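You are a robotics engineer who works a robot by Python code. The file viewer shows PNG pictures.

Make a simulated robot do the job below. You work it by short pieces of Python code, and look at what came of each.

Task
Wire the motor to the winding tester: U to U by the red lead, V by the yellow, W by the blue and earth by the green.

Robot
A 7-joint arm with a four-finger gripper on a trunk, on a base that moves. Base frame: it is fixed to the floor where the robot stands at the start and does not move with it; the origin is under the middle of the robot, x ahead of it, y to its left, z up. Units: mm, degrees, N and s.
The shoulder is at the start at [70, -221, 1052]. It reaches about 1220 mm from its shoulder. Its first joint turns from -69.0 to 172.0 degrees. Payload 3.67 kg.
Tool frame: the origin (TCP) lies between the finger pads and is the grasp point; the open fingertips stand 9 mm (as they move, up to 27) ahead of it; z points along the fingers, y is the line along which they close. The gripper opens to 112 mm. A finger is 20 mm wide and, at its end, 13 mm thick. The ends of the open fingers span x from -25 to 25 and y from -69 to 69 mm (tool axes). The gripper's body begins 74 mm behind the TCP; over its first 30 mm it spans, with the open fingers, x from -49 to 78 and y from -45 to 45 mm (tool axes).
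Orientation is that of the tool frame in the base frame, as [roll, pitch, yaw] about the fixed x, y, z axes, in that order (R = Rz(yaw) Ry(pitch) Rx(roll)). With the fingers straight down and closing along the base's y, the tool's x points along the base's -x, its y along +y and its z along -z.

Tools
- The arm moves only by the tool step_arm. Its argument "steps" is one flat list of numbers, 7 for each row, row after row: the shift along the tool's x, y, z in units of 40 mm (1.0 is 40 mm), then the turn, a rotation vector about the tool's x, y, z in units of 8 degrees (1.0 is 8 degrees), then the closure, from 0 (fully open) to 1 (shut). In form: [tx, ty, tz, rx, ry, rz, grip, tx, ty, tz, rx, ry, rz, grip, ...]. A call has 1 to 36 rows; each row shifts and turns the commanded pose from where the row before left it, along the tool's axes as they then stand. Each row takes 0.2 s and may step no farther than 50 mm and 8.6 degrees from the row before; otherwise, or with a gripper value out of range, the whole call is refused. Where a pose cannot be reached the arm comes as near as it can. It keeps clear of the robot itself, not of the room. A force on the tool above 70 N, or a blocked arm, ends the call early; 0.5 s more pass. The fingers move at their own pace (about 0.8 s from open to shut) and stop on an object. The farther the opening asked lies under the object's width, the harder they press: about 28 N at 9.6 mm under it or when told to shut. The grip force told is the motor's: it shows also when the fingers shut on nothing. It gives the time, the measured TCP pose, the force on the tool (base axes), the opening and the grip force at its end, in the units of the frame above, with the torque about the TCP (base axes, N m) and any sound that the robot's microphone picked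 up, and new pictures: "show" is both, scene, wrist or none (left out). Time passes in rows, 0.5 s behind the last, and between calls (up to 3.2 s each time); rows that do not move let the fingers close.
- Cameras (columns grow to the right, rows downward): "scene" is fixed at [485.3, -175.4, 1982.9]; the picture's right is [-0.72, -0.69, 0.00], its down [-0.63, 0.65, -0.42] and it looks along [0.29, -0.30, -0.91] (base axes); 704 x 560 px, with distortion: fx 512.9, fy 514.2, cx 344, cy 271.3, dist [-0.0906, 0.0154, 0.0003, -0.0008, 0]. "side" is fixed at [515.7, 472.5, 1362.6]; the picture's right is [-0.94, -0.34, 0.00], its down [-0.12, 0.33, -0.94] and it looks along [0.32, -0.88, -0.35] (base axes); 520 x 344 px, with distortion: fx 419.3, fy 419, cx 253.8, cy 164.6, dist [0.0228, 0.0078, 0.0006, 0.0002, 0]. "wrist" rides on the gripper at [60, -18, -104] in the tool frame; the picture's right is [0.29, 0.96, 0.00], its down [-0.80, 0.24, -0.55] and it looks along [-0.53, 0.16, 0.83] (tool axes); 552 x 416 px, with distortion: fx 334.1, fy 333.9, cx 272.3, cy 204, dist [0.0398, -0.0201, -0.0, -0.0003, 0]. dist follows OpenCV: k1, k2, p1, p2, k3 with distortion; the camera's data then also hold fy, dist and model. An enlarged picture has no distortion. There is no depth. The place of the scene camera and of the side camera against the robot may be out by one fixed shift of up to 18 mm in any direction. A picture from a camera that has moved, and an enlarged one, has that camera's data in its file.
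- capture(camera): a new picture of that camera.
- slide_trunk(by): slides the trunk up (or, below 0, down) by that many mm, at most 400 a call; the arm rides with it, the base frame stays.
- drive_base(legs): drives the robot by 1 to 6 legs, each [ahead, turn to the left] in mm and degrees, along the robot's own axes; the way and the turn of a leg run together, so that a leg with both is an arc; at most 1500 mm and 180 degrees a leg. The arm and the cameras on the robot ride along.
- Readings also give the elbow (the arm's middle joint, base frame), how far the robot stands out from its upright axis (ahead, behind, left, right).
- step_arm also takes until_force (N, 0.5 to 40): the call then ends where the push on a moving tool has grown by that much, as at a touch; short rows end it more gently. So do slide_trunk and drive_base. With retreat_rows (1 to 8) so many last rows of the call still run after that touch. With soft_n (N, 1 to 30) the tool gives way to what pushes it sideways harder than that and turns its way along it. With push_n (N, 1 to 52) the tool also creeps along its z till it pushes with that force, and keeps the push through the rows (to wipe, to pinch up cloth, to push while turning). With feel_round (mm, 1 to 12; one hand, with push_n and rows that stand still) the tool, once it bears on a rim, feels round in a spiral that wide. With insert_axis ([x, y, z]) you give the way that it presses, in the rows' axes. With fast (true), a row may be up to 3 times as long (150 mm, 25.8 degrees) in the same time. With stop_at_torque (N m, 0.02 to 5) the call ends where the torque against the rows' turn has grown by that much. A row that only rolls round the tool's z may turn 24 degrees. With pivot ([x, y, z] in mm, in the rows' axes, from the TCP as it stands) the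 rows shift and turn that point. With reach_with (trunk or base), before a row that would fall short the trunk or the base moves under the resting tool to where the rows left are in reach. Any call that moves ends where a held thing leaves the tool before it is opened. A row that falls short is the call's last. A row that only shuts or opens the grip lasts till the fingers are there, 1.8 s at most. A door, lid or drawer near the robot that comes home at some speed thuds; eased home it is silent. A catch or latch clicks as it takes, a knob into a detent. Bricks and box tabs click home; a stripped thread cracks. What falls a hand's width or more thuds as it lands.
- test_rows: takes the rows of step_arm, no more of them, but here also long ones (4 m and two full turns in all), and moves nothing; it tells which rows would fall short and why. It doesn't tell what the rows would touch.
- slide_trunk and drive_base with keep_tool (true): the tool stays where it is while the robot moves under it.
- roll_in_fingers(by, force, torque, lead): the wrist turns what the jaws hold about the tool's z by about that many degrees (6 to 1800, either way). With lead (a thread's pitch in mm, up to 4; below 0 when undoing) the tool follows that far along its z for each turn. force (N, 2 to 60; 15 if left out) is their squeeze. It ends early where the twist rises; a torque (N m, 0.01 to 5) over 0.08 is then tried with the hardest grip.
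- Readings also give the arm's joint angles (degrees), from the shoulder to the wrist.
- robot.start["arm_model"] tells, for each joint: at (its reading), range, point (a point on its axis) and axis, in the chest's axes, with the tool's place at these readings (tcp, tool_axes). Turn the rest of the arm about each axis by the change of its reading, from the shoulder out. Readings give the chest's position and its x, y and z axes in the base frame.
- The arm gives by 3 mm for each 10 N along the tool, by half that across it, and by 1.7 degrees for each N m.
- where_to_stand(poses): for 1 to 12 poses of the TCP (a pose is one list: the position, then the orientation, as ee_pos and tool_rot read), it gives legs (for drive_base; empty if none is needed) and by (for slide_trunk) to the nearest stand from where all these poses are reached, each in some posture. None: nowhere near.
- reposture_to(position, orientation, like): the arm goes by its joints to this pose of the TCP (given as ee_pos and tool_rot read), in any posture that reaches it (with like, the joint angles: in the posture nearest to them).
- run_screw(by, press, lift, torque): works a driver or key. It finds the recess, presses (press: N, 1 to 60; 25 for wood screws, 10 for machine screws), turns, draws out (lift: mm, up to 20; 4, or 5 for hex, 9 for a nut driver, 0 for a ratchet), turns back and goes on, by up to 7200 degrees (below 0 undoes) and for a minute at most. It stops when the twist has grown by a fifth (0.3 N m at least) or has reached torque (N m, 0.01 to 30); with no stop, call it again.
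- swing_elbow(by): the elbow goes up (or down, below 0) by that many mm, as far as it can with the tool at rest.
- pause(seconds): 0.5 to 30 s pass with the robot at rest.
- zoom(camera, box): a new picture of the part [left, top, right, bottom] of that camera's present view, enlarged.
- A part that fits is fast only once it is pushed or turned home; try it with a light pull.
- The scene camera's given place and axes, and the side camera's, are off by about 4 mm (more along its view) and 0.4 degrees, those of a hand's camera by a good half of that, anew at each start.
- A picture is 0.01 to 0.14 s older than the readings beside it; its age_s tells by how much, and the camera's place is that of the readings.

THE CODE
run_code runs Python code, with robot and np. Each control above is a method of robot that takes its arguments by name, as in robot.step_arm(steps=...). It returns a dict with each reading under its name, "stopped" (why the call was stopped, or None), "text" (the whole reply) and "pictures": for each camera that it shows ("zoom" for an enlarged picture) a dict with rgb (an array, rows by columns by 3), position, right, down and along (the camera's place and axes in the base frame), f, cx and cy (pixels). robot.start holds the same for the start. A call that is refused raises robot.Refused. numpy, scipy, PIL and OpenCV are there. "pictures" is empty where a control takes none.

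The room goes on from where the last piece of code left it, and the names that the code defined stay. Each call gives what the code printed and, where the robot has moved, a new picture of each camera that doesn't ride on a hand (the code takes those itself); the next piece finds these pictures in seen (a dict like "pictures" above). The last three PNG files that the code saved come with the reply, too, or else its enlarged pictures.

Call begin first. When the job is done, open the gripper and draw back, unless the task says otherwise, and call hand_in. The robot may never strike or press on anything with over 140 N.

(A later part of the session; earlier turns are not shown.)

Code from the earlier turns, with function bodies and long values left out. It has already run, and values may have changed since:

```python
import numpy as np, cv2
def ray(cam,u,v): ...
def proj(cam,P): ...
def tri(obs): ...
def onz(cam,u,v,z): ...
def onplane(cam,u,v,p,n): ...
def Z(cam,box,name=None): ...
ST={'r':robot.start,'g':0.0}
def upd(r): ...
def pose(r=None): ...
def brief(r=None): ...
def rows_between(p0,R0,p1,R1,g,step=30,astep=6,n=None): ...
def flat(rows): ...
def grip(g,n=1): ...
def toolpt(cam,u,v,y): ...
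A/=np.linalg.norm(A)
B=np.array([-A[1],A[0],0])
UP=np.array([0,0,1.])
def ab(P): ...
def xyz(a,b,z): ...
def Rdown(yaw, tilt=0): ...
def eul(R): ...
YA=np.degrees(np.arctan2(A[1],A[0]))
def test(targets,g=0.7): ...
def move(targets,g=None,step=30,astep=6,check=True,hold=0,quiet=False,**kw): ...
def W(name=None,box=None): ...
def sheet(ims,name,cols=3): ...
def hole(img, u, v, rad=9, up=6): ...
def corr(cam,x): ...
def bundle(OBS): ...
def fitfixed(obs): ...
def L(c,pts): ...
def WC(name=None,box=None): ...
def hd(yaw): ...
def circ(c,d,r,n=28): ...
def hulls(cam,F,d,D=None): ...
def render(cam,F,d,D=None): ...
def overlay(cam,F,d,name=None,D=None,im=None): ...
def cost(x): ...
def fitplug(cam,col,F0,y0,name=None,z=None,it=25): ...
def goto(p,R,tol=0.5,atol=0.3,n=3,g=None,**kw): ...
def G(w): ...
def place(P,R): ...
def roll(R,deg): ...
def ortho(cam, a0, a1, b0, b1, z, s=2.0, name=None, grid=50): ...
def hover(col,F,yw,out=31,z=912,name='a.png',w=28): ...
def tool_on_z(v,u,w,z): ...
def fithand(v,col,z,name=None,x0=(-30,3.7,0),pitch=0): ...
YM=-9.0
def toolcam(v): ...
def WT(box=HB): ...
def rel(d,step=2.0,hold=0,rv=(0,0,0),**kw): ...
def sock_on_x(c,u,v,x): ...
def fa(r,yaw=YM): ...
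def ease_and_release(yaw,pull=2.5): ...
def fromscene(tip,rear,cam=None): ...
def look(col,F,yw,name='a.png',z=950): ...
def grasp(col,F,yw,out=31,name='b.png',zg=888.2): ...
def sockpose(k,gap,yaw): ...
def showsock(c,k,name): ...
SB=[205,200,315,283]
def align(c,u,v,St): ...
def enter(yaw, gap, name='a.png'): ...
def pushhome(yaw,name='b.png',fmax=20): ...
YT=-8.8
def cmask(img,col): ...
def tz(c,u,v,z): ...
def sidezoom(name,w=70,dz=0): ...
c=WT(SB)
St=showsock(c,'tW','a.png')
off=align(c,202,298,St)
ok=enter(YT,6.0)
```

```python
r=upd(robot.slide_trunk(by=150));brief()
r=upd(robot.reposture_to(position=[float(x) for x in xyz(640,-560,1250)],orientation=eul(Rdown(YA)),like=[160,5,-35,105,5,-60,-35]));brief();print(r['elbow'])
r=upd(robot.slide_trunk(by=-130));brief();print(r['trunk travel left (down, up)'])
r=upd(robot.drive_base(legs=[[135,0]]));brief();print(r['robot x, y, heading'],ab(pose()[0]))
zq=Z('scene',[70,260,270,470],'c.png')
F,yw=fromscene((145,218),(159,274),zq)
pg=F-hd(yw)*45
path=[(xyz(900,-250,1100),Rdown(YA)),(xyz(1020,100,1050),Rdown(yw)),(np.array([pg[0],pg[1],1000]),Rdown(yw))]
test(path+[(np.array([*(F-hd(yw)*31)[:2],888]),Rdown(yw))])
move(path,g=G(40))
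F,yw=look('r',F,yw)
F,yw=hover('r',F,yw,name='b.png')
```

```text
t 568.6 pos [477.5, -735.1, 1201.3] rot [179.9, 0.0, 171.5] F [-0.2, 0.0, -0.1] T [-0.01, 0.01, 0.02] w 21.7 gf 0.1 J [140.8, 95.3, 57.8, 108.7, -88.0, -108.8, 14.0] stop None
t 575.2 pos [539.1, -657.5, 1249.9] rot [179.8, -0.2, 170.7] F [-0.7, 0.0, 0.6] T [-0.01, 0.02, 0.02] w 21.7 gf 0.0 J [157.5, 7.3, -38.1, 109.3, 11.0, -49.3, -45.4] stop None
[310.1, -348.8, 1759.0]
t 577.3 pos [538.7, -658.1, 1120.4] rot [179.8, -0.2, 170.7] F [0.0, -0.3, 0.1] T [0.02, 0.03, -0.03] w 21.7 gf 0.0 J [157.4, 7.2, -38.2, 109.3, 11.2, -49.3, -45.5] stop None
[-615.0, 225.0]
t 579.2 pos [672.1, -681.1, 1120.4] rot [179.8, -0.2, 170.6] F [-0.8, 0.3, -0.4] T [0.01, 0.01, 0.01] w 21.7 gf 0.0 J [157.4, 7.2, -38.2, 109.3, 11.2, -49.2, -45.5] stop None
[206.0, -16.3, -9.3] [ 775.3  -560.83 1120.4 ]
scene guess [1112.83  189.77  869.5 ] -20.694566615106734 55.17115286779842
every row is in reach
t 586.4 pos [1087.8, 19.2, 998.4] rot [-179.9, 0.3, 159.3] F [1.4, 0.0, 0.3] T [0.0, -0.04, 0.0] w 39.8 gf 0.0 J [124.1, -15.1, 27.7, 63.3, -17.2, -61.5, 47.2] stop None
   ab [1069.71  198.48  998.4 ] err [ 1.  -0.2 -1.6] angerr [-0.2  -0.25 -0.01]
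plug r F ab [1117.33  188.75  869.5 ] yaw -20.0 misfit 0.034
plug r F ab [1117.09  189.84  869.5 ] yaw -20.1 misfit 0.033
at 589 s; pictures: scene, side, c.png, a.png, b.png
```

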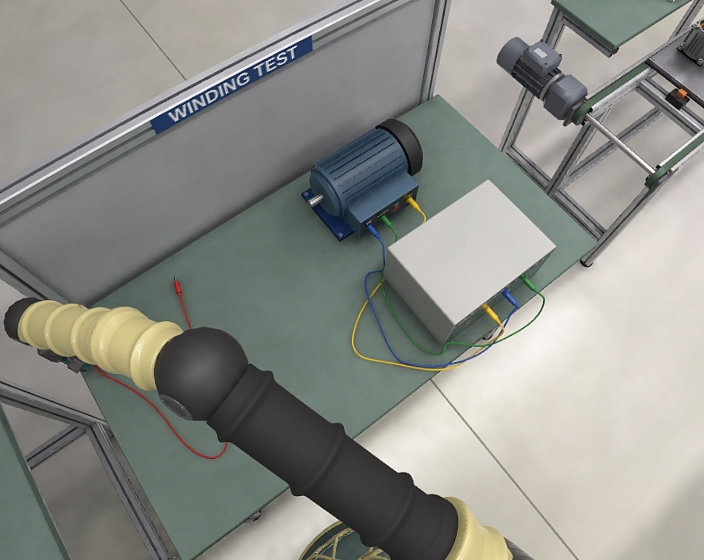

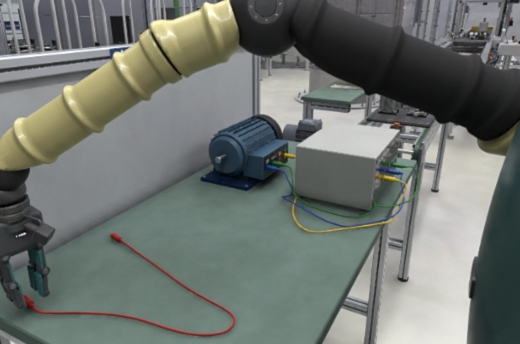

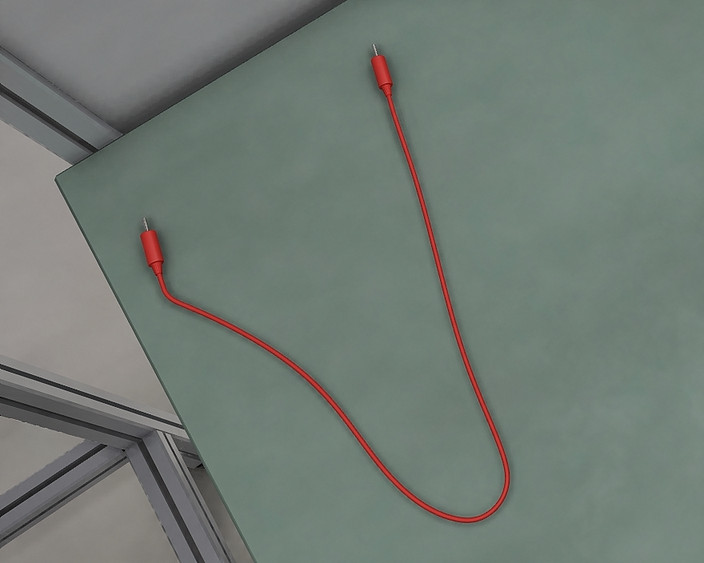

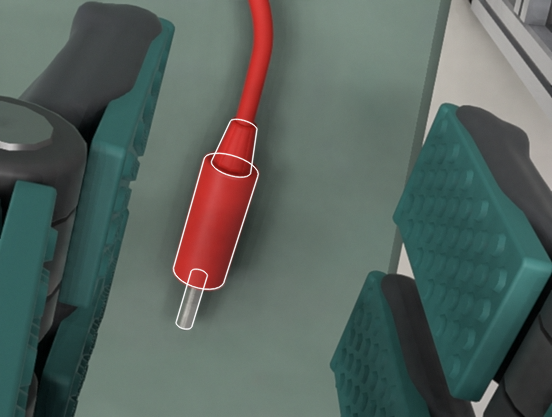

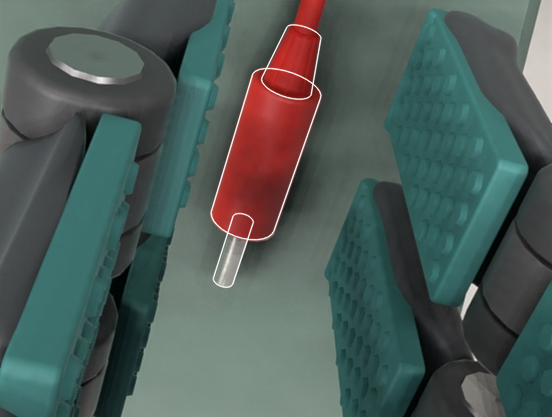

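```python
grasp('r',F,yw,out=31.5,name='a.png')
SOFF=xyz(-0.2,0,1.0)
p,R=pose();p1,R1=sockpose('mU',6,YM);a1=ab(p1);print(a1)
path=[(p+UP*50-A*10,R),(xyz(970,150,1090),R),(xyz(860,60,1210),R1),(xyz(850,-150,1220),R1),(xyz(900,-340,1130),R1),(xyz(a1[0]-2,-470,1040),R1),(xyz(a1[0]-2,a1[1],1010),R1)]
test(path+[(p1,R1)],1.0)
move(path,step=15,hold=2)
v=WC('b.png');vs=Z('side',[90,110,390,330],'c.png')
```

```text
before closing: plug in tool [-31.65  -0.82   0.18] 28.328111492448784
ab [1084.36  195.76  897.3 ] F(a,b,z) [-0.05 -0.31 -0.4 ] T [-0.01, -0.03, 0.01] w 27.5 stop None {}
ab [1086.35  195.99  888.4 ] F(a,b,z) [0.41 0.58 0.6 ] T [0.0, -0.06, -0.01] w 27.5 stop stopped in row 8: the force on the tool changed by as much as was asked; the commanded pose now lies on the row's line, as far along as the tool got {}
ab [1085.83  194.89  888.5 ] F(a,b,z) [-0.21  0.67 -0.6 ] T [-0.02, 0.02, 0.02] w 27.5 stop None {}
t 594.9 pos [1102.9, 13.2, 888.2] rot [-179.9, 0.2, 160.0] F [0.1, -0.3, 1.5] T [0.0, -0.02, -0.02] w 12.4 gf 28.0 J [114.5, -16.1, 25.6, 59.6, -20.5, -56.7, 47.2] stop None
in hand [-31.15   0.23  18.5 ] yaw -0.73 misfit 399
[ 916.4  -584.81  942.64]
every row is in reach
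t 612.6 pos [806.2, -727.6, 1009.7] rot [-179.8, 0.0, 171.0] F [0.3, 1.2, 0.6] T [-0.05, -0.04, 0.0] w 12.4 gf 27.7 J [149.1, 46.5, 1.7, 92.1, -48.3, -59.0, 2.7] stop None
   ab [ 915.23 -584.56 1009.7 ] err [ 0.87  0.11 -0.3 ] angerr [-0.2   0.03 -0.  ]
at 613 s; pictures: scene, side, a.png, b.png, c.png
```

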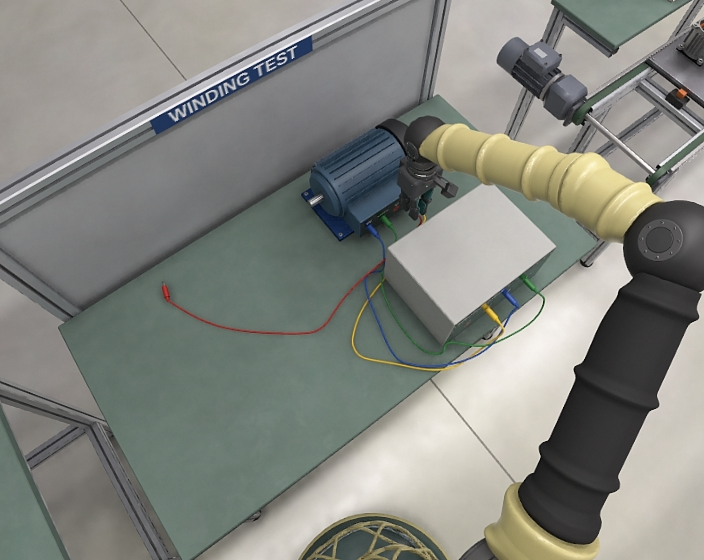

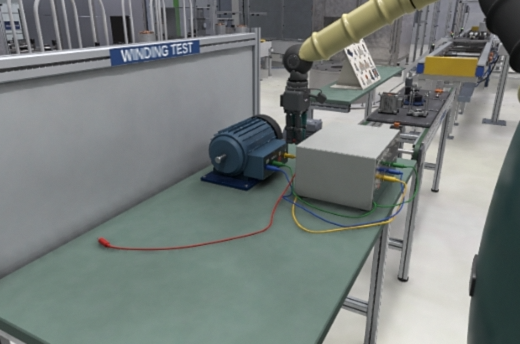

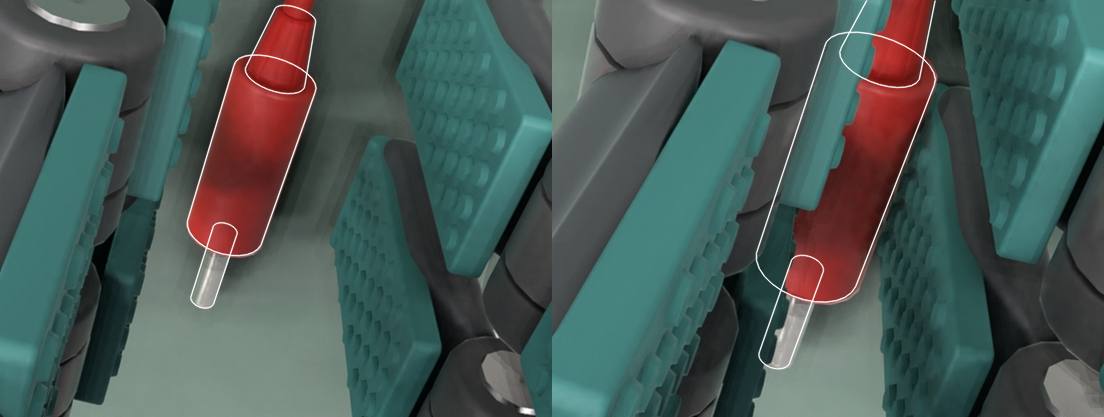

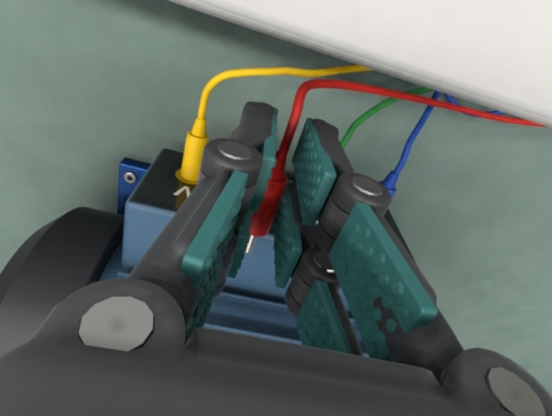

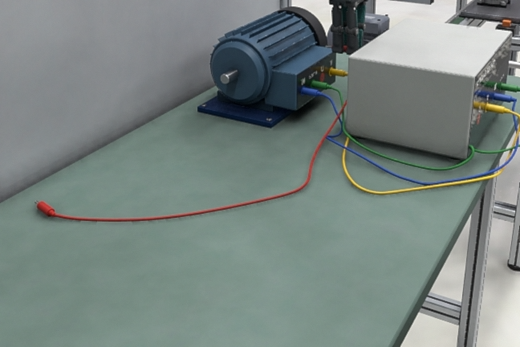

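```python
r=move([(p1,R1)],step=5,until_force=4,hold=2)
c=WT(SB);St=showsock(c,'mU','a.png')
```

```text
t 616.0 pos [806.9, -728.0, 943.1] rot [179.7, 0.1, 171.0] F [0.3, -0.1, 0.0] T [-0.01, -0.02, -0.01] w 12.4 gf 27.7 J [143.6, 47.5, 2.3, 92.4, -49.7, -53.6, 3.4] stop None
   ab [ 915.99 -584.84  943.1 ] err [-0.41  0.04  0.46] angerr [ 0.28 -0.15  0.  ]
socket in tool [-51.52   0.46  18.73] px [198.33 289.74] minus pin tip [-5.37  0.42  0.23] pin px [207.33 251.62]
at 616 s; pictures: scene, side, a.png
```

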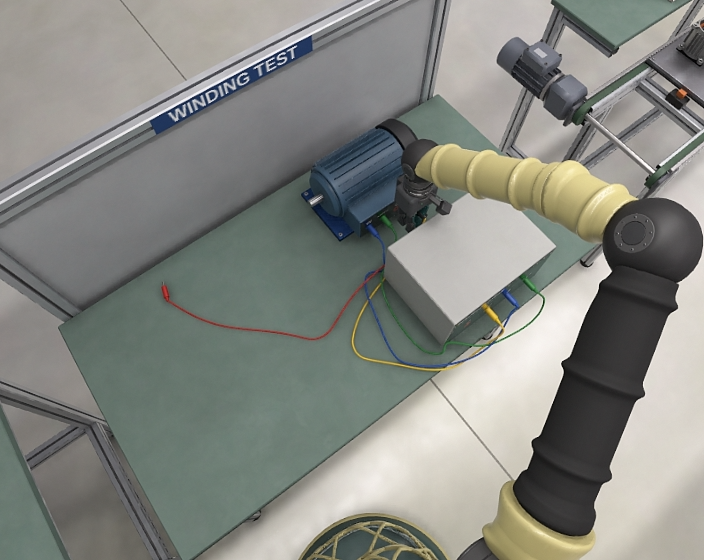

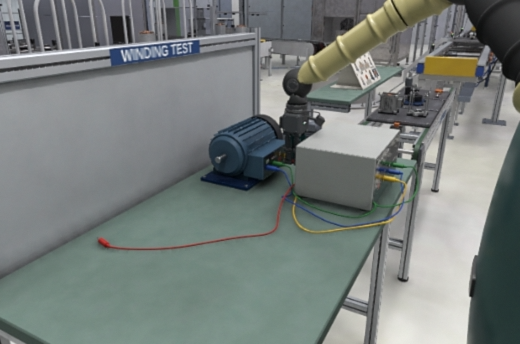

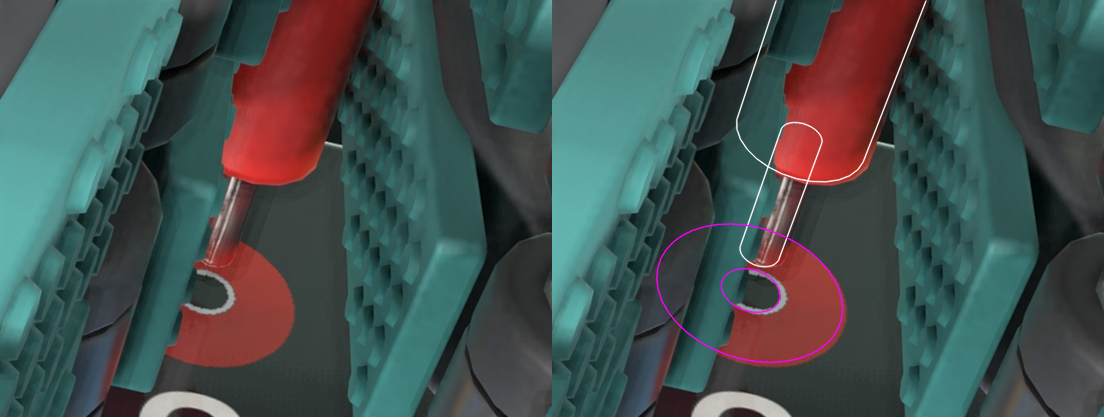

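```python
ST['Ft'][1]=0.75;ST['dt']=np.array([-1.,0,0])
St[0]-=0.3
off=align(c,205,292,St)
rel([0,off[1],off[2]],hold=1)
ok=enter(YM,5.8);print(ok)
```

```text
offset [-5.67  0.45  0.44]
ab [ 916.33 -585.09  941.2 ] F(a,b,z) [-0.94 -1.07 -0.5 ] T [-0.04, 0.01, -0.01] w 12.4 stop None {}
ab [ 919.64 -584.84  942.3 ] F(a,b,z) [-0.06 -0.19  0.59] T [0.0, -0.04, 0.0] w 12.4 stop None {}
ab [ 921.74 -584.69  942.2 ] F(a,b,z) [-0.16  0.32  0.22] T [-0.01, 0.03, -0.01] w 12.4 stop None {}
ab [ 922.02 -583.32  943.7 ] F(a,b,z) [-1.11  0.12  0.41] T [0.01, 0.03, -0.01] w 12.4 stop None {}
ab [ 924.69 -585.31  943.1 ] F(a,b,z) [-4.23 -1.57  2.3 ] T [-0.03, -0.09, -0.11] w 12.4 stop None {}
False
at 621 s; pictures: scene, side, a.png
```

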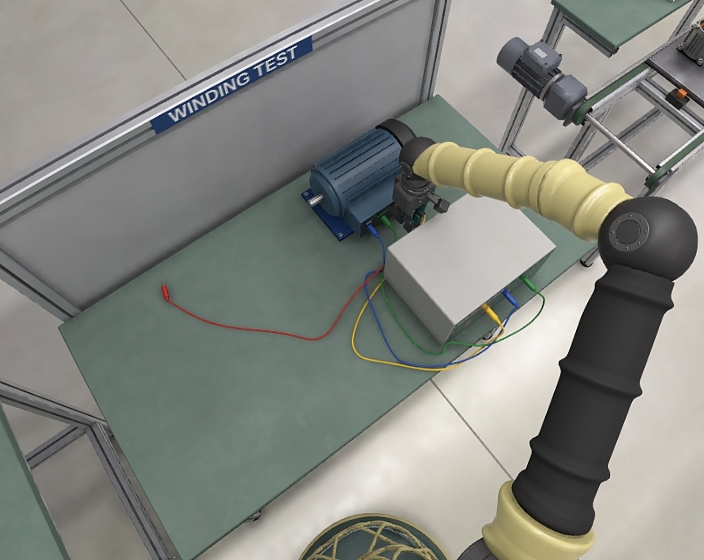

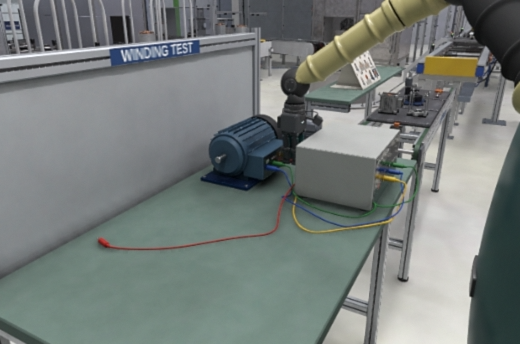

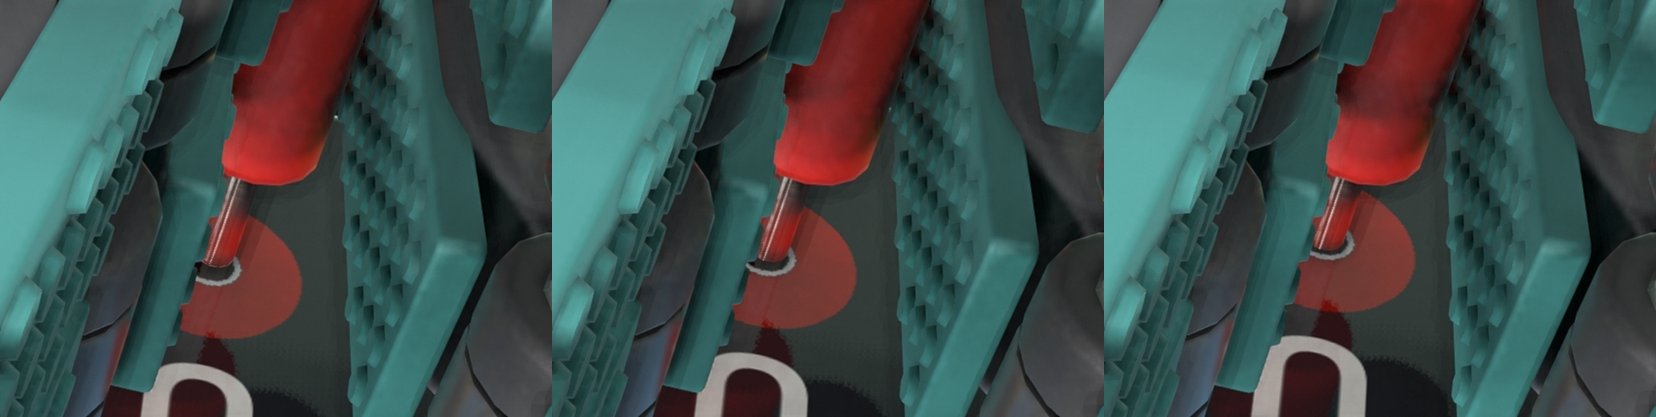

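```python
rel([0,-0.3,-0.6],hold=3)
if pushhome(YM,fmax=18):
    ease_and_release(YM)
    rel([0,0,-100],step=20,hold=1)
    zq=Z('scene',[130,255,230,335],'c.png')
```

```text
ab [ 925.21 -585.42  943.2 ] F(a,b,z) [-1.62 -1.73  1.76] T [-0.06, -0.01, -0.03] w 12.4 stop None {}
ab [ 924.9  -583.55  944.8 ] F(a,b,z) [-3.03 -0.86  0.33] T [0.02, 0.02, -0.05] w 12.4 stop None {}
ab [ 928.53 -584.67  943.5 ] F(a,b,z) [-3.13 -0.79  1.95] T [-0.02, -0.02, -0.02] w 12.4 stop None {}
ab [ 929.75 -584.06  942.5 ] F(a,b,z) [-4.2   0.12  2.78] T [-0.01, -0.02, 0.03] w 12.4 stop None {}
ab [ 931.98 -582.87  943.5 ] F(a,b,z) [-7.96 -0.46  3.25] T [0.0, 0.04, 0.0] w 12.4 stop None {}
ab [ 932.44 -584.42  943.9 ] F(a,b,z) [-11.45   0.25   3.13] T [0.05, 0.12, 0.0] w 12.4 stop None {}
ab [ 935.68 -584.38  943.1 ] F(a,b,z) [-8.59 -0.47  2.3 ] T [-0.02, 0.12, -0.01] w 12.4 stop None {'heard': 'snap'}
ab [ 936.11 -583.9   943.8 ] F(a,b,z) [-13.39   0.65   2.66] T [0.05, 0.15, 0.03] w 12.4 stop None {}
snap True travel 10.911502086058578
ab [ 936.   -583.82  943.6 ] F(a,b,z) [-7.08 -1.3   2.33] T [0.01, 0.08, -0.01] w 12.4 stop None {}
ab [ 935.9  -583.84  943.4 ] F(a,b,z) [ 3.84 -1.61 -0.05] T [-0.04, -0.03, -0.05] w 12.4 stop None {}
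ab [ 935.9  -583.84  943.5 ] F(a,b,z) [ 1.13 -1.24  0.23] T [-0.01, -0.03, -0.05] w 12.4 stop None {}
t 633.8 pos [827.8, -730.8, 942.8] rot [179.7, 0.1, 171.0] F [-0.6, 0.6, 0.4] T [0.02, 0.01, 0.02] w 21.5 gf 0.0 J [140.9, 46.4, 4.2, 89.3, -47.9, -54.3, 2.4] stop None
ab [ 937.21 -583.21  982.5 ] F(a,b,z) [ 0.05 -0.3  -0.5 ] T [-0.02, 0.02, -0.01] w 21.5 stop None {}
ab [ 938.04 -585.71 1083.1 ] F(a,b,z) [ 1.02 -0.03  0.2 ] T [-0.02, -0.02, 0.01] w 21.5 stop None {}
at 637 s; pictures: scene, side, b.png, a.png, c.png
```

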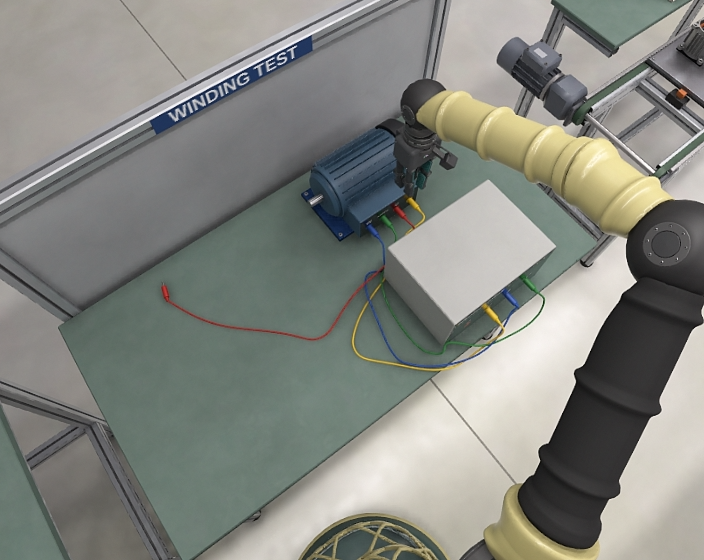

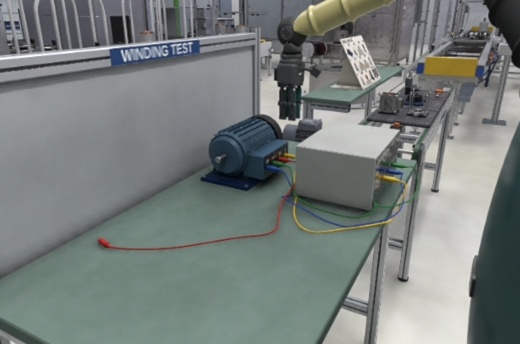

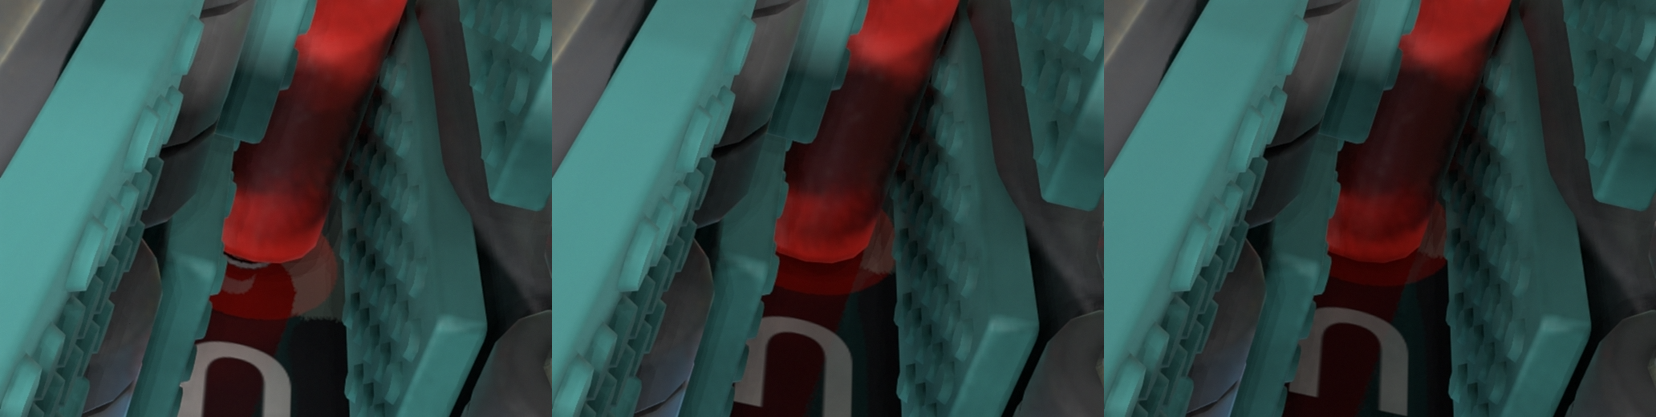

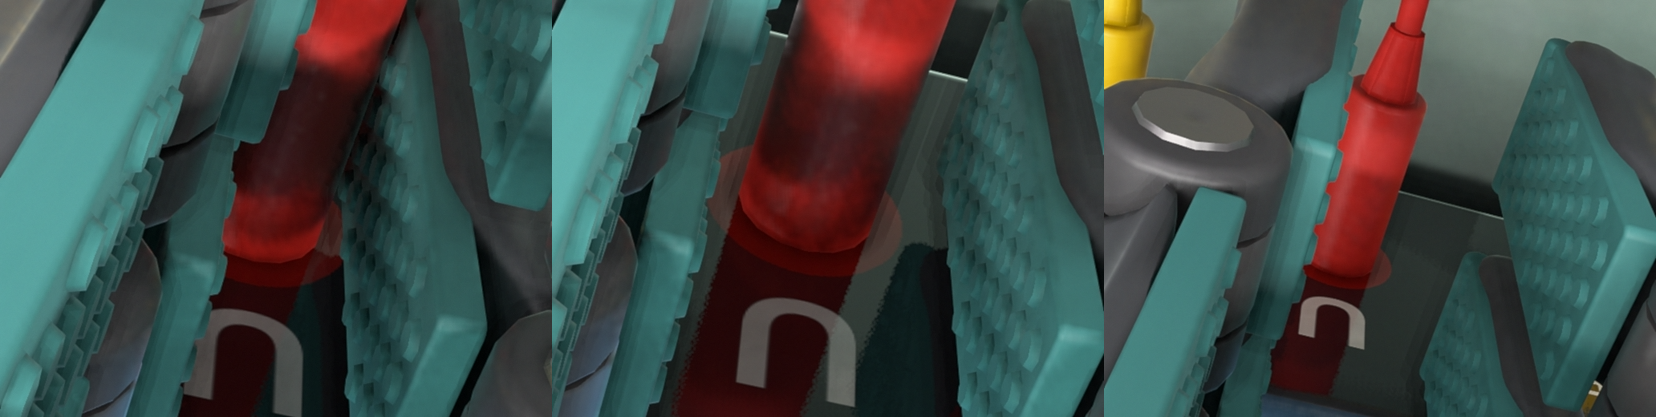

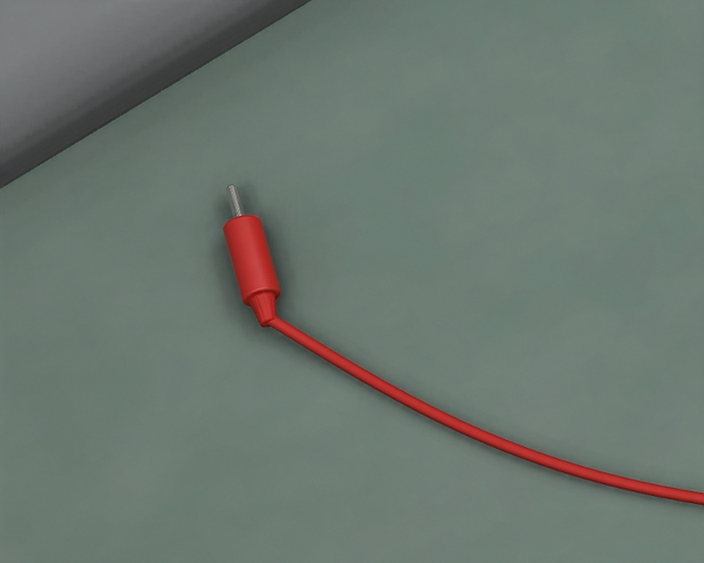

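```python
F,yw=fromscene((231,185),(267,324),zq)
pg=F-hd(yw)*45
path=[(xyz(950,-400,1110),Rdown(YA)),(xyz(1060,-100,1050),Rdown(yw)),(np.array([pg[0],pg[1],1000]),Rdown(yw))]
test(path+[(np.array([*(F-hd(yw)*31)[:2],888]),Rdown(yw))])
move(path,g=G(40))
F,yw=look('r',F,yw)
F,yw=hover('r',F,yw,name='b.png',w=48)
v=WC('c.png')
```

```text
scene guess [1151.71  -21.44  869.5 ] -24.013909381199053 56.41611146437876
every row is in reach
t 643.0 pos [1092.6, -191.8, 996.3] rot [-179.8, -0.2, 156.1] F [0.0, -0.6, 0.4] T [0.02, -0.01, 0.0] w 39.7 gf 0.1 J [124.7, 1.0, 25.7, 71.2, -25.3, -59.4, 42.6] stop None
   ab [1109.27   -8.84  996.3 ] err [ 1.33  1.12 -3.7 ] angerr [-0.1   0.26  0.11]
plug r F ab [1153.53  -22.21  869.5 ] yaw -23.5 misfit 0.034
plug r F ab [1153.71  -23.14  869.5 ] yaw -23.5 misfit 0.028
at 645 s; pictures: scene, side, a.png, b.png, c.png
```

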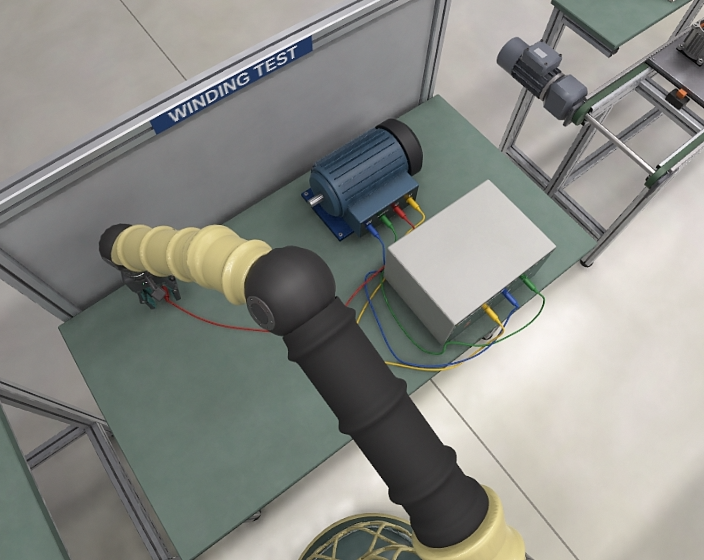

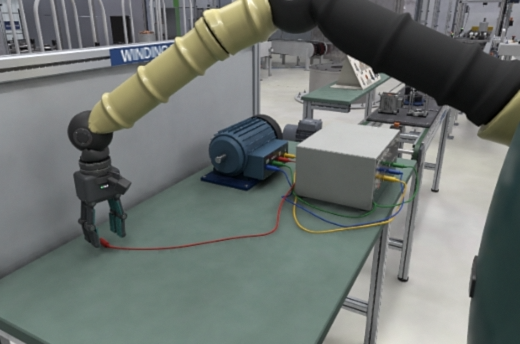

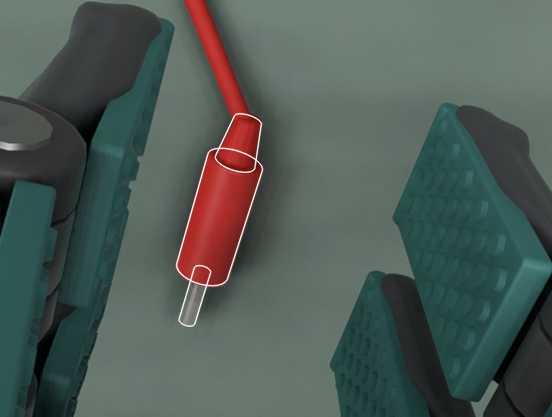

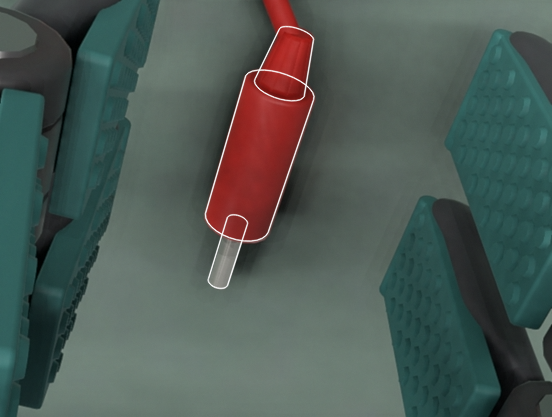

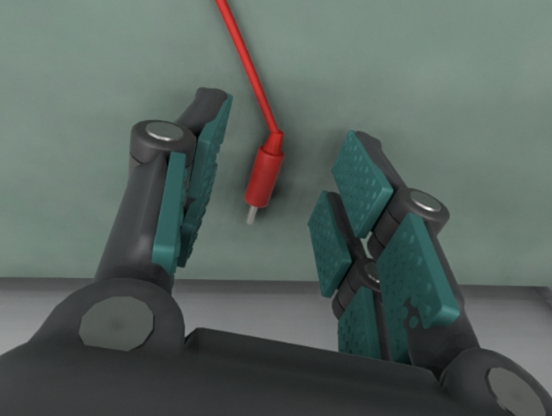

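```python
grasp('r',F,yw,out=31.5,name='a.png',zg=889.2)
```

```text
before closing: plug in tool [-30.25   0.57  -0.18] 29.941899877180504
ab [1122.26  -15.59  899.9 ] F(a,b,z) [-0.03 -0.41 -0.3 ] T [-0.04, -0.06, 0.0] w 47.6 stop None {}
ab [1121.47  -13.89  886.5 ] F(a,b,z) [ 0.13  0.43 -0.4 ] T [0.01, -0.01, -0.02] w 47.6 stop None {}
t 649.7 pos [1104.1, -199.5, 887.5] rot [179.9, 0.5, 156.6] F [0.0, 0.4, 1.4] T [0.01, -0.02, 0.0] w 12.5 gf 28.4 J [116.7, -0.3, 23.4, 68.7, -26.6, -52.7, 41.8] stop None
in hand [-32.56   0.73  18.5 ] yaw -0.01 misfit 661
at 650 s; pictures: scene, side, a.png
```

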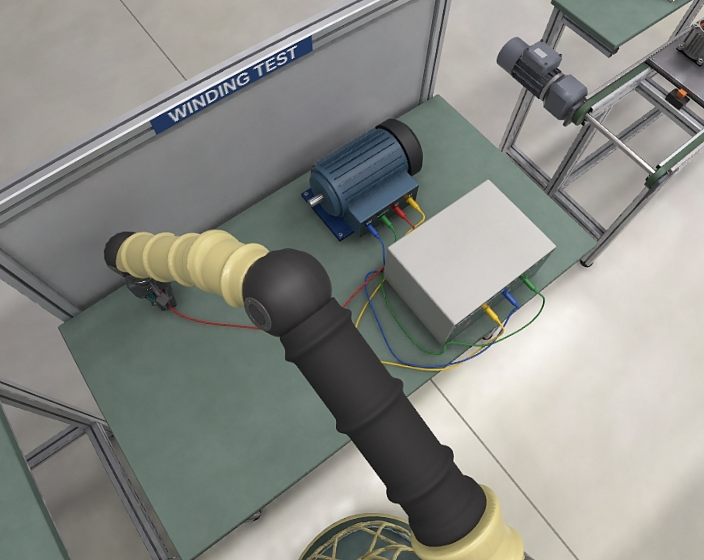

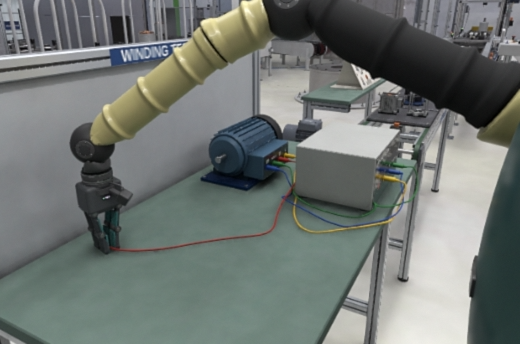

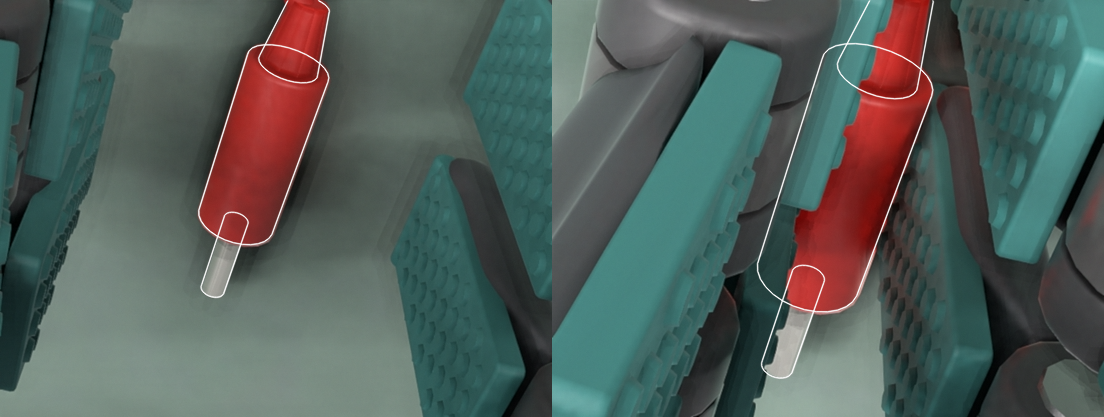

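```python
SOFF=xyz(0.8,0,-1.0)
p,R=pose()
path=[(p+UP*50-A*15-B*10,R),(xyz(1040,-70,1050),R),(xyz(930,-130,1200),Rdown(-15)),(xyz(830,-210,1250),Rdown(YT))]
test(path,1.0)
move(path,step=15,hold=1)
r=upd(robot.drive_base(legs=[[-130,0]]));brief();print(r['robot x, y, heading'],ab(pose()[0]))
p1,R1=sockpose('tU',20,YT);print(ab(p1))
path=[(xyz(630,-300,1150),R1),(xyz(575,-410,1060),R1),(xyz(565,-500,1020),R1),(xyz(572,-527,1000),R1)]
test(path+[(p1,R1)],1.0)
move(path,step=15,hold=2)
vs=Z('side',[220,90,470,290],'b.png');v=WC('a.png')
```

```text
every row is in reach
t 658.7 pos [785.2, -344.2, 1249.7] rot [-179.8, -0.6, 171.6] F [0.3, -1.0, -0.7] T [0.01, -0.03, -0.01] w 12.5 gf 27.7 J [165.5, 26.1, 21.8, 109.9, -31.6, -69.1, 28.9] stop None
   ab [ 831.24 -209.88 1249.7 ] err [ 1.24 -0.09 -0.3 ] angerr [-0.11  0.62  0.4 ]
t 660.6 pos [656.7, -323.3, 1249.5] rot [-179.8, -0.5, 171.3] F [1.3, 1.1, 0.8] T [0.0, -0.02, -0.01] w 12.5 gf 27.9 J [165.4, 26.1, 21.8, 109.8, -31.6, -69.1, 28.9] stop None
[73.5, 4.3, -9.6] [ 701.05 -210.48 1249.5 ]
[ 574.93 -527.39  942.95]
every row is in reach
t 667.8 pos [478.5, -612.8, 998.9] rot [179.9, 0.0, 171.3] F [-0.8, -0.4, 0.0] T [0.0, 0.01, 0.0] w 12.5 gf 28.1 J [146.3, 96.9, 44.0, 123.5, -89.2, -101.6, 28.3] stop None
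   ab [ 573.08 -525.42  998.9 ] err [ 1.32  1.38 -1.1 ] angerr [ 0.1  -0.02  0.1 ]
at 668 s; pictures: scene, side, b.png, a.png
```

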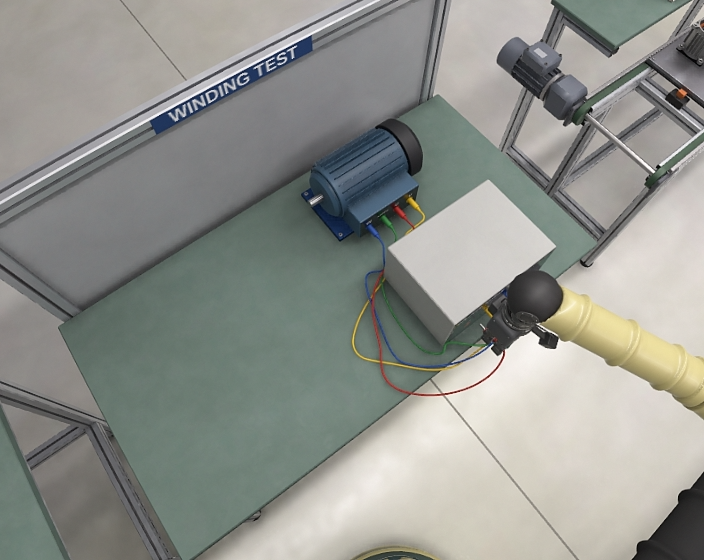

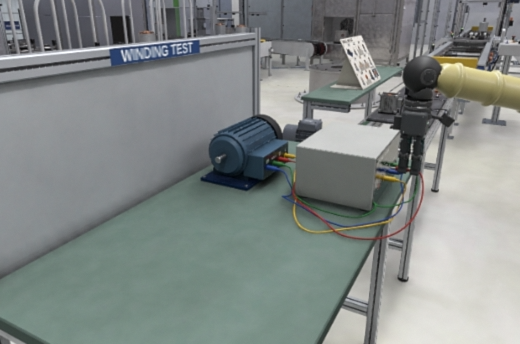

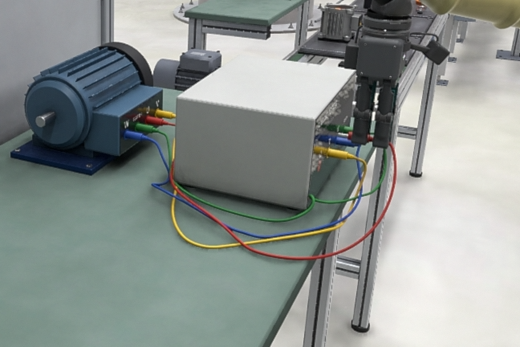

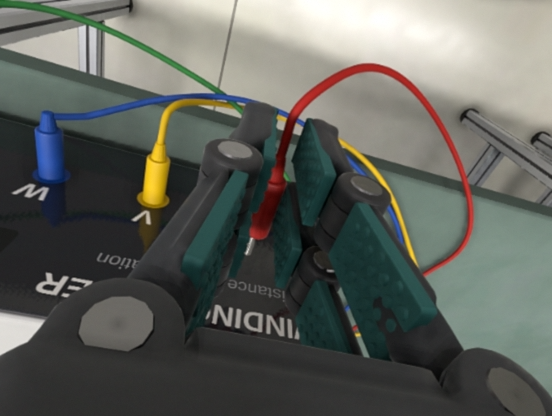

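```python
r=move([(p1,R1)],step=5,until_force=3,hold=2)
assert not r['stopped']
r=rel([-13.5,0,0],step=2,until_force=3,hold=2)
vs=Z('side',[362,160,422,205],'b.png')
c=WT(SB);St=showsock(c,'tU','a.png')
```

```text
t 671.3 pos [479.0, -616.1, 943.4] rot [179.9, 0.0, 171.3] F [-0.3, 0.3, 0.4] T [0.0, -0.01, 0.0] w 12.5 gf 27.8 J [143.1, 98.0, 40.7, 123.5, -93.4, -96.4, 27.3] stop None
   ab [ 574.12 -528.59  943.4 ] err [-1.01 -1.06  0.45] angerr [ 0.1  -0.02  0.1 ]
ab [ 588.55 -527.6   944.1 ] F(a,b,z) [0.41 0.16 0.1 ] T [-0.02, 0.0, 0.0] w 12.5 stop None {}
socket in tool [-54.47   1.82  19.3 ] px [204.74 309.45] minus pin tip [-6.92  1.09  0.8 ] pin px [210.63 263.44]
at 673 s; pictures: scene, side, b.png, a.png
```

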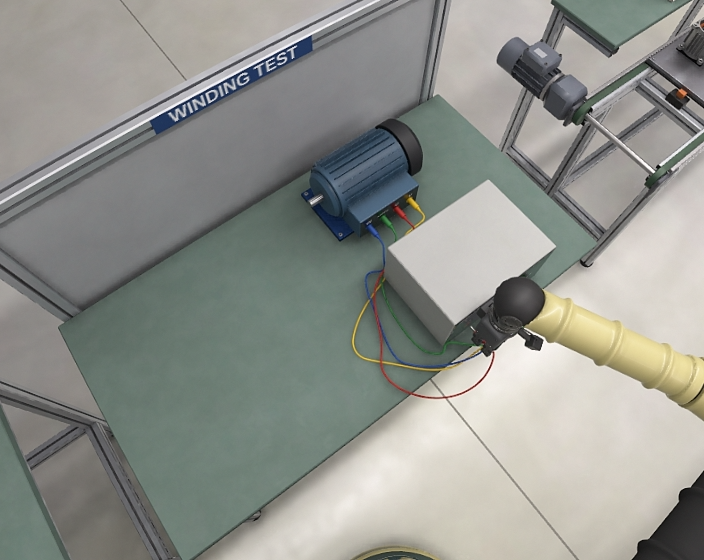

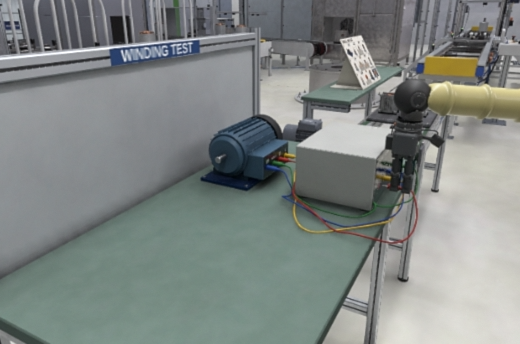

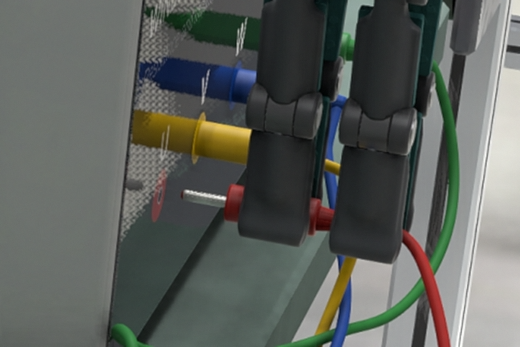

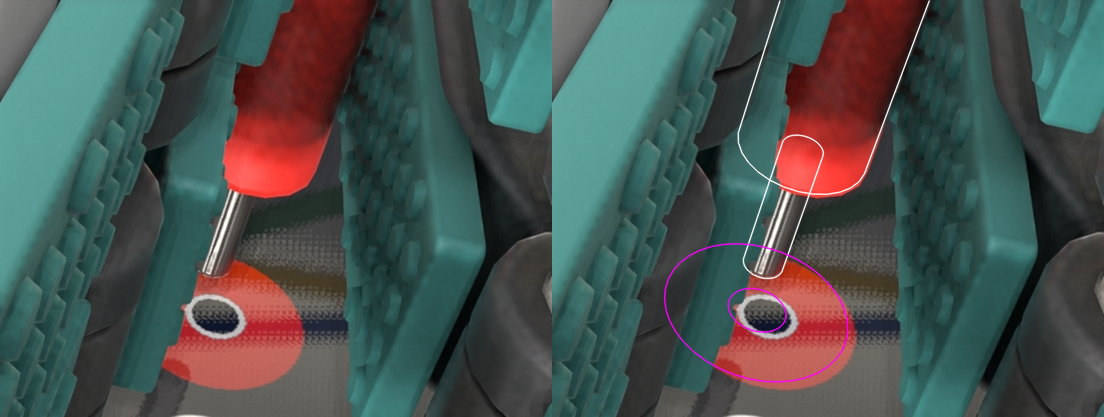

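```python
St[0]=ST['Ft'][0]-15-7.6
off=align(c,215,316,St)
rel([0,off[1],off[2]],hold=1)
ok=enter(YT,7.5);print(ok)
```

```text
offset [-7.6   2.33  0.91]
ab [ 588.01 -526.17  942.8 ] F(a,b,z) [ 0.03 -0.2   0.2 ] T [0.0, 0.01, -0.02] w 12.5 stop None {}
ab [ 592.12 -526.49  943.7 ] F(a,b,z) [ 0.12  0.1  -0.14] T [0.03, 0.0, -0.01] w 12.5 stop None {}
ab [ 595.49 -525.42  942.6 ] F(a,b,z) [ 0.19 -0.17 -0.08] T [0.01, 0.01, -0.01] w 12.5 stop None {}
ab [ 596.82 -525.5   942.8 ] F(a,b,z) [ 0.04  0.04 -0.49] T [0.0, 0.01, -0.02] w 12.5 stop None {}
ab [ 596.75 -525.72  943.7 ] F(a,b,z) [-0.08 -0.07  0.17] T [-0.02, -0.01, 0.01] w 12.5 stop None {}
True
at 678 s; pictures: scene, side, a.png
```

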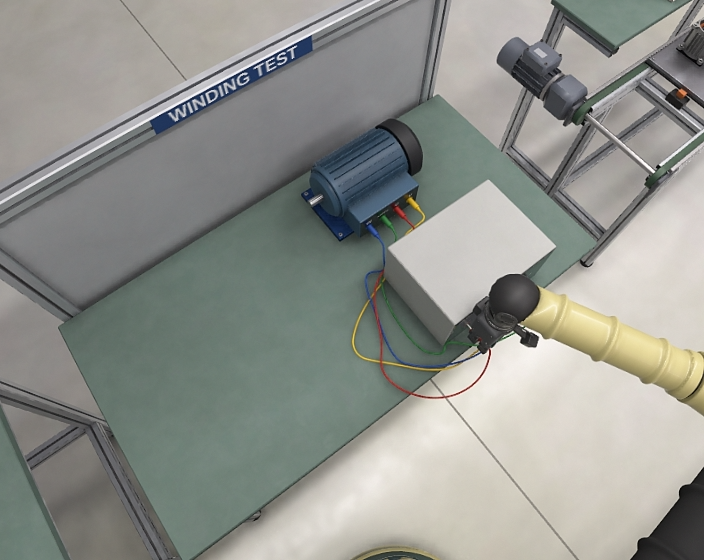

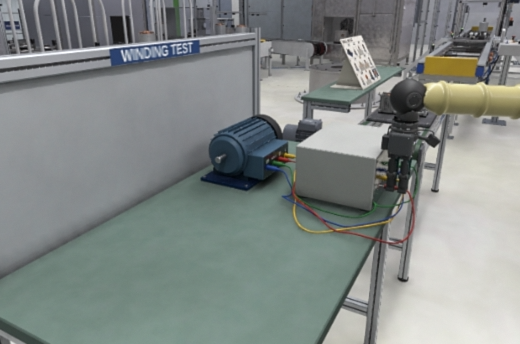

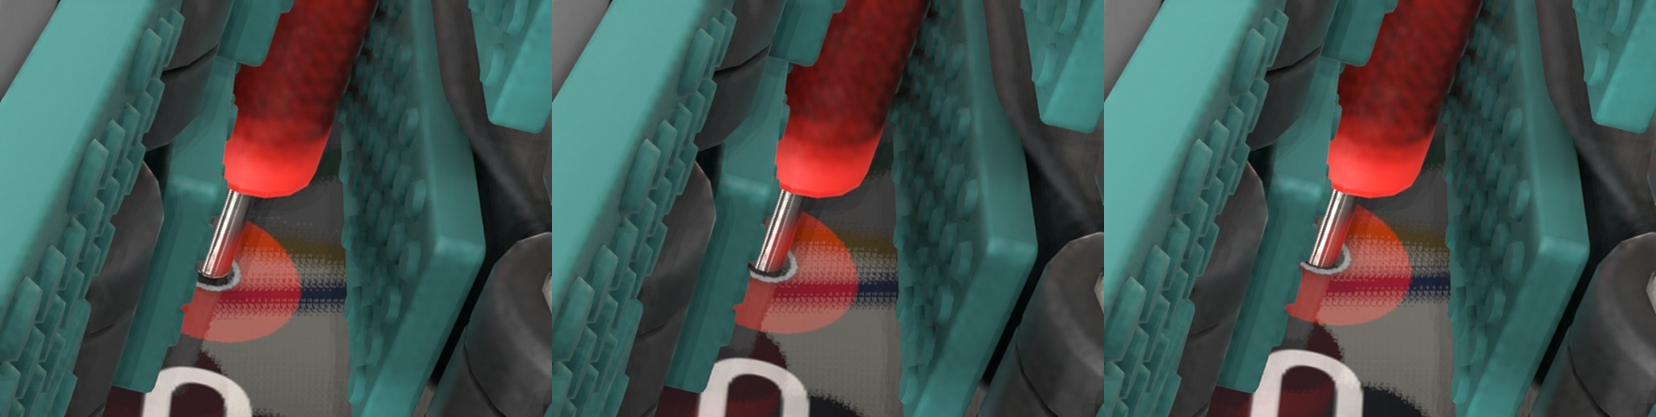

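```python
if pushhome(YT,fmax=16):
    ease_and_release(YT)
    rel([20,0,-60],step=20,hold=1)
    print(ST['r']['joint angles'],ST['r']['elbow'])
```

```text
ab [ 598.63 -526.01  942.4 ] F(a,b,z) [-2.07 -0.82 -0.3 ] T [-0.01, 0.07, -0.01] w 12.5 stop None {}
ab [ 601.75 -526.5   943.1 ] F(a,b,z) [-4.59 -0.48  0.82] T [-0.03, 0.03, -0.05] w 12.5 stop None {}
ab [ 604.35 -525.05  942.6 ] F(a,b,z) [-2.58 -2.09 -1.03] T [-0.04, 0.09, -0.09] w 12.5 stop None {}
ab [ 604.08 -525.3   944.5 ] F(a,b,z) [-6.1  -2.49  1.31] T [-0.04, 0.07, -0.15] w 12.5 stop None {}
ab [ 607.24 -525.99  943.3 ] F(a,b,z) [-10.87  -0.92   1.92] T [0.03, 0.12, -0.09] w 12.5 stop None {}
ab [ 610.05 -524.61  942.3 ] F(a,b,z) [-8.76 -0.16  1.42] T [-0.03, 0.08, -0.02] w 12.5 stop None {'heard': 'snap'}
ab [ 611.06 -525.76  943.2 ] F(a,b,z) [-11.55  -1.29   1.59] T [0.0, 0.09, -0.05] w 12.5 stop None {}
snap True travel 14.301186185478048
ab [ 610.94 -525.68  943.  ] F(a,b,z) [-3.55 -2.09  0.49] T [-0.01, 0.06, -0.07] w 12.5 stop None {}
ab [ 610.96 -525.77  942.9 ] F(a,b,z) [ 2.04  0.34 -1.28] T [-0.01, 0.01, -0.01] w 12.5 stop None {}
ab [ 610.96 -525.77  942.9 ] F(a,b,z) [ 2.67  1.02 -1.12] T [0.0, -0.01, 0.0] w 12.5 stop None {}
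t 690.0 pos [515.7, -619.5, 942.7] rot [179.8, 0.0, 171.3] F [0.2, 1.3, 1.0] T [0.02, 0.01, 0.0] w 21.8 gf 0.0 J [142.0, 91.5, 38.1, 119.6, -90.8, -90.7, 27.8] stop None
ab [ 610.12 -525.61  983.1 ] F(a,b,z) [ 0.12 -0.08  0.2 ] T [0.01, -0.03, -0.01] w 21.8 stop None {}
ab [ 590.82 -526.   1042.2 ] F(a,b,z) [-0.31  0.05 -0.7 ] T [-0.04, -0.02, -0.01] w 21.8 stop None {}
[148.2, 93.0, 45.3, 120.9, -85.2, -102.7, 28.7] [42.7, -742.8, 1153.0]
at 693 s; pictures: scene, side, b.png, a.png
```

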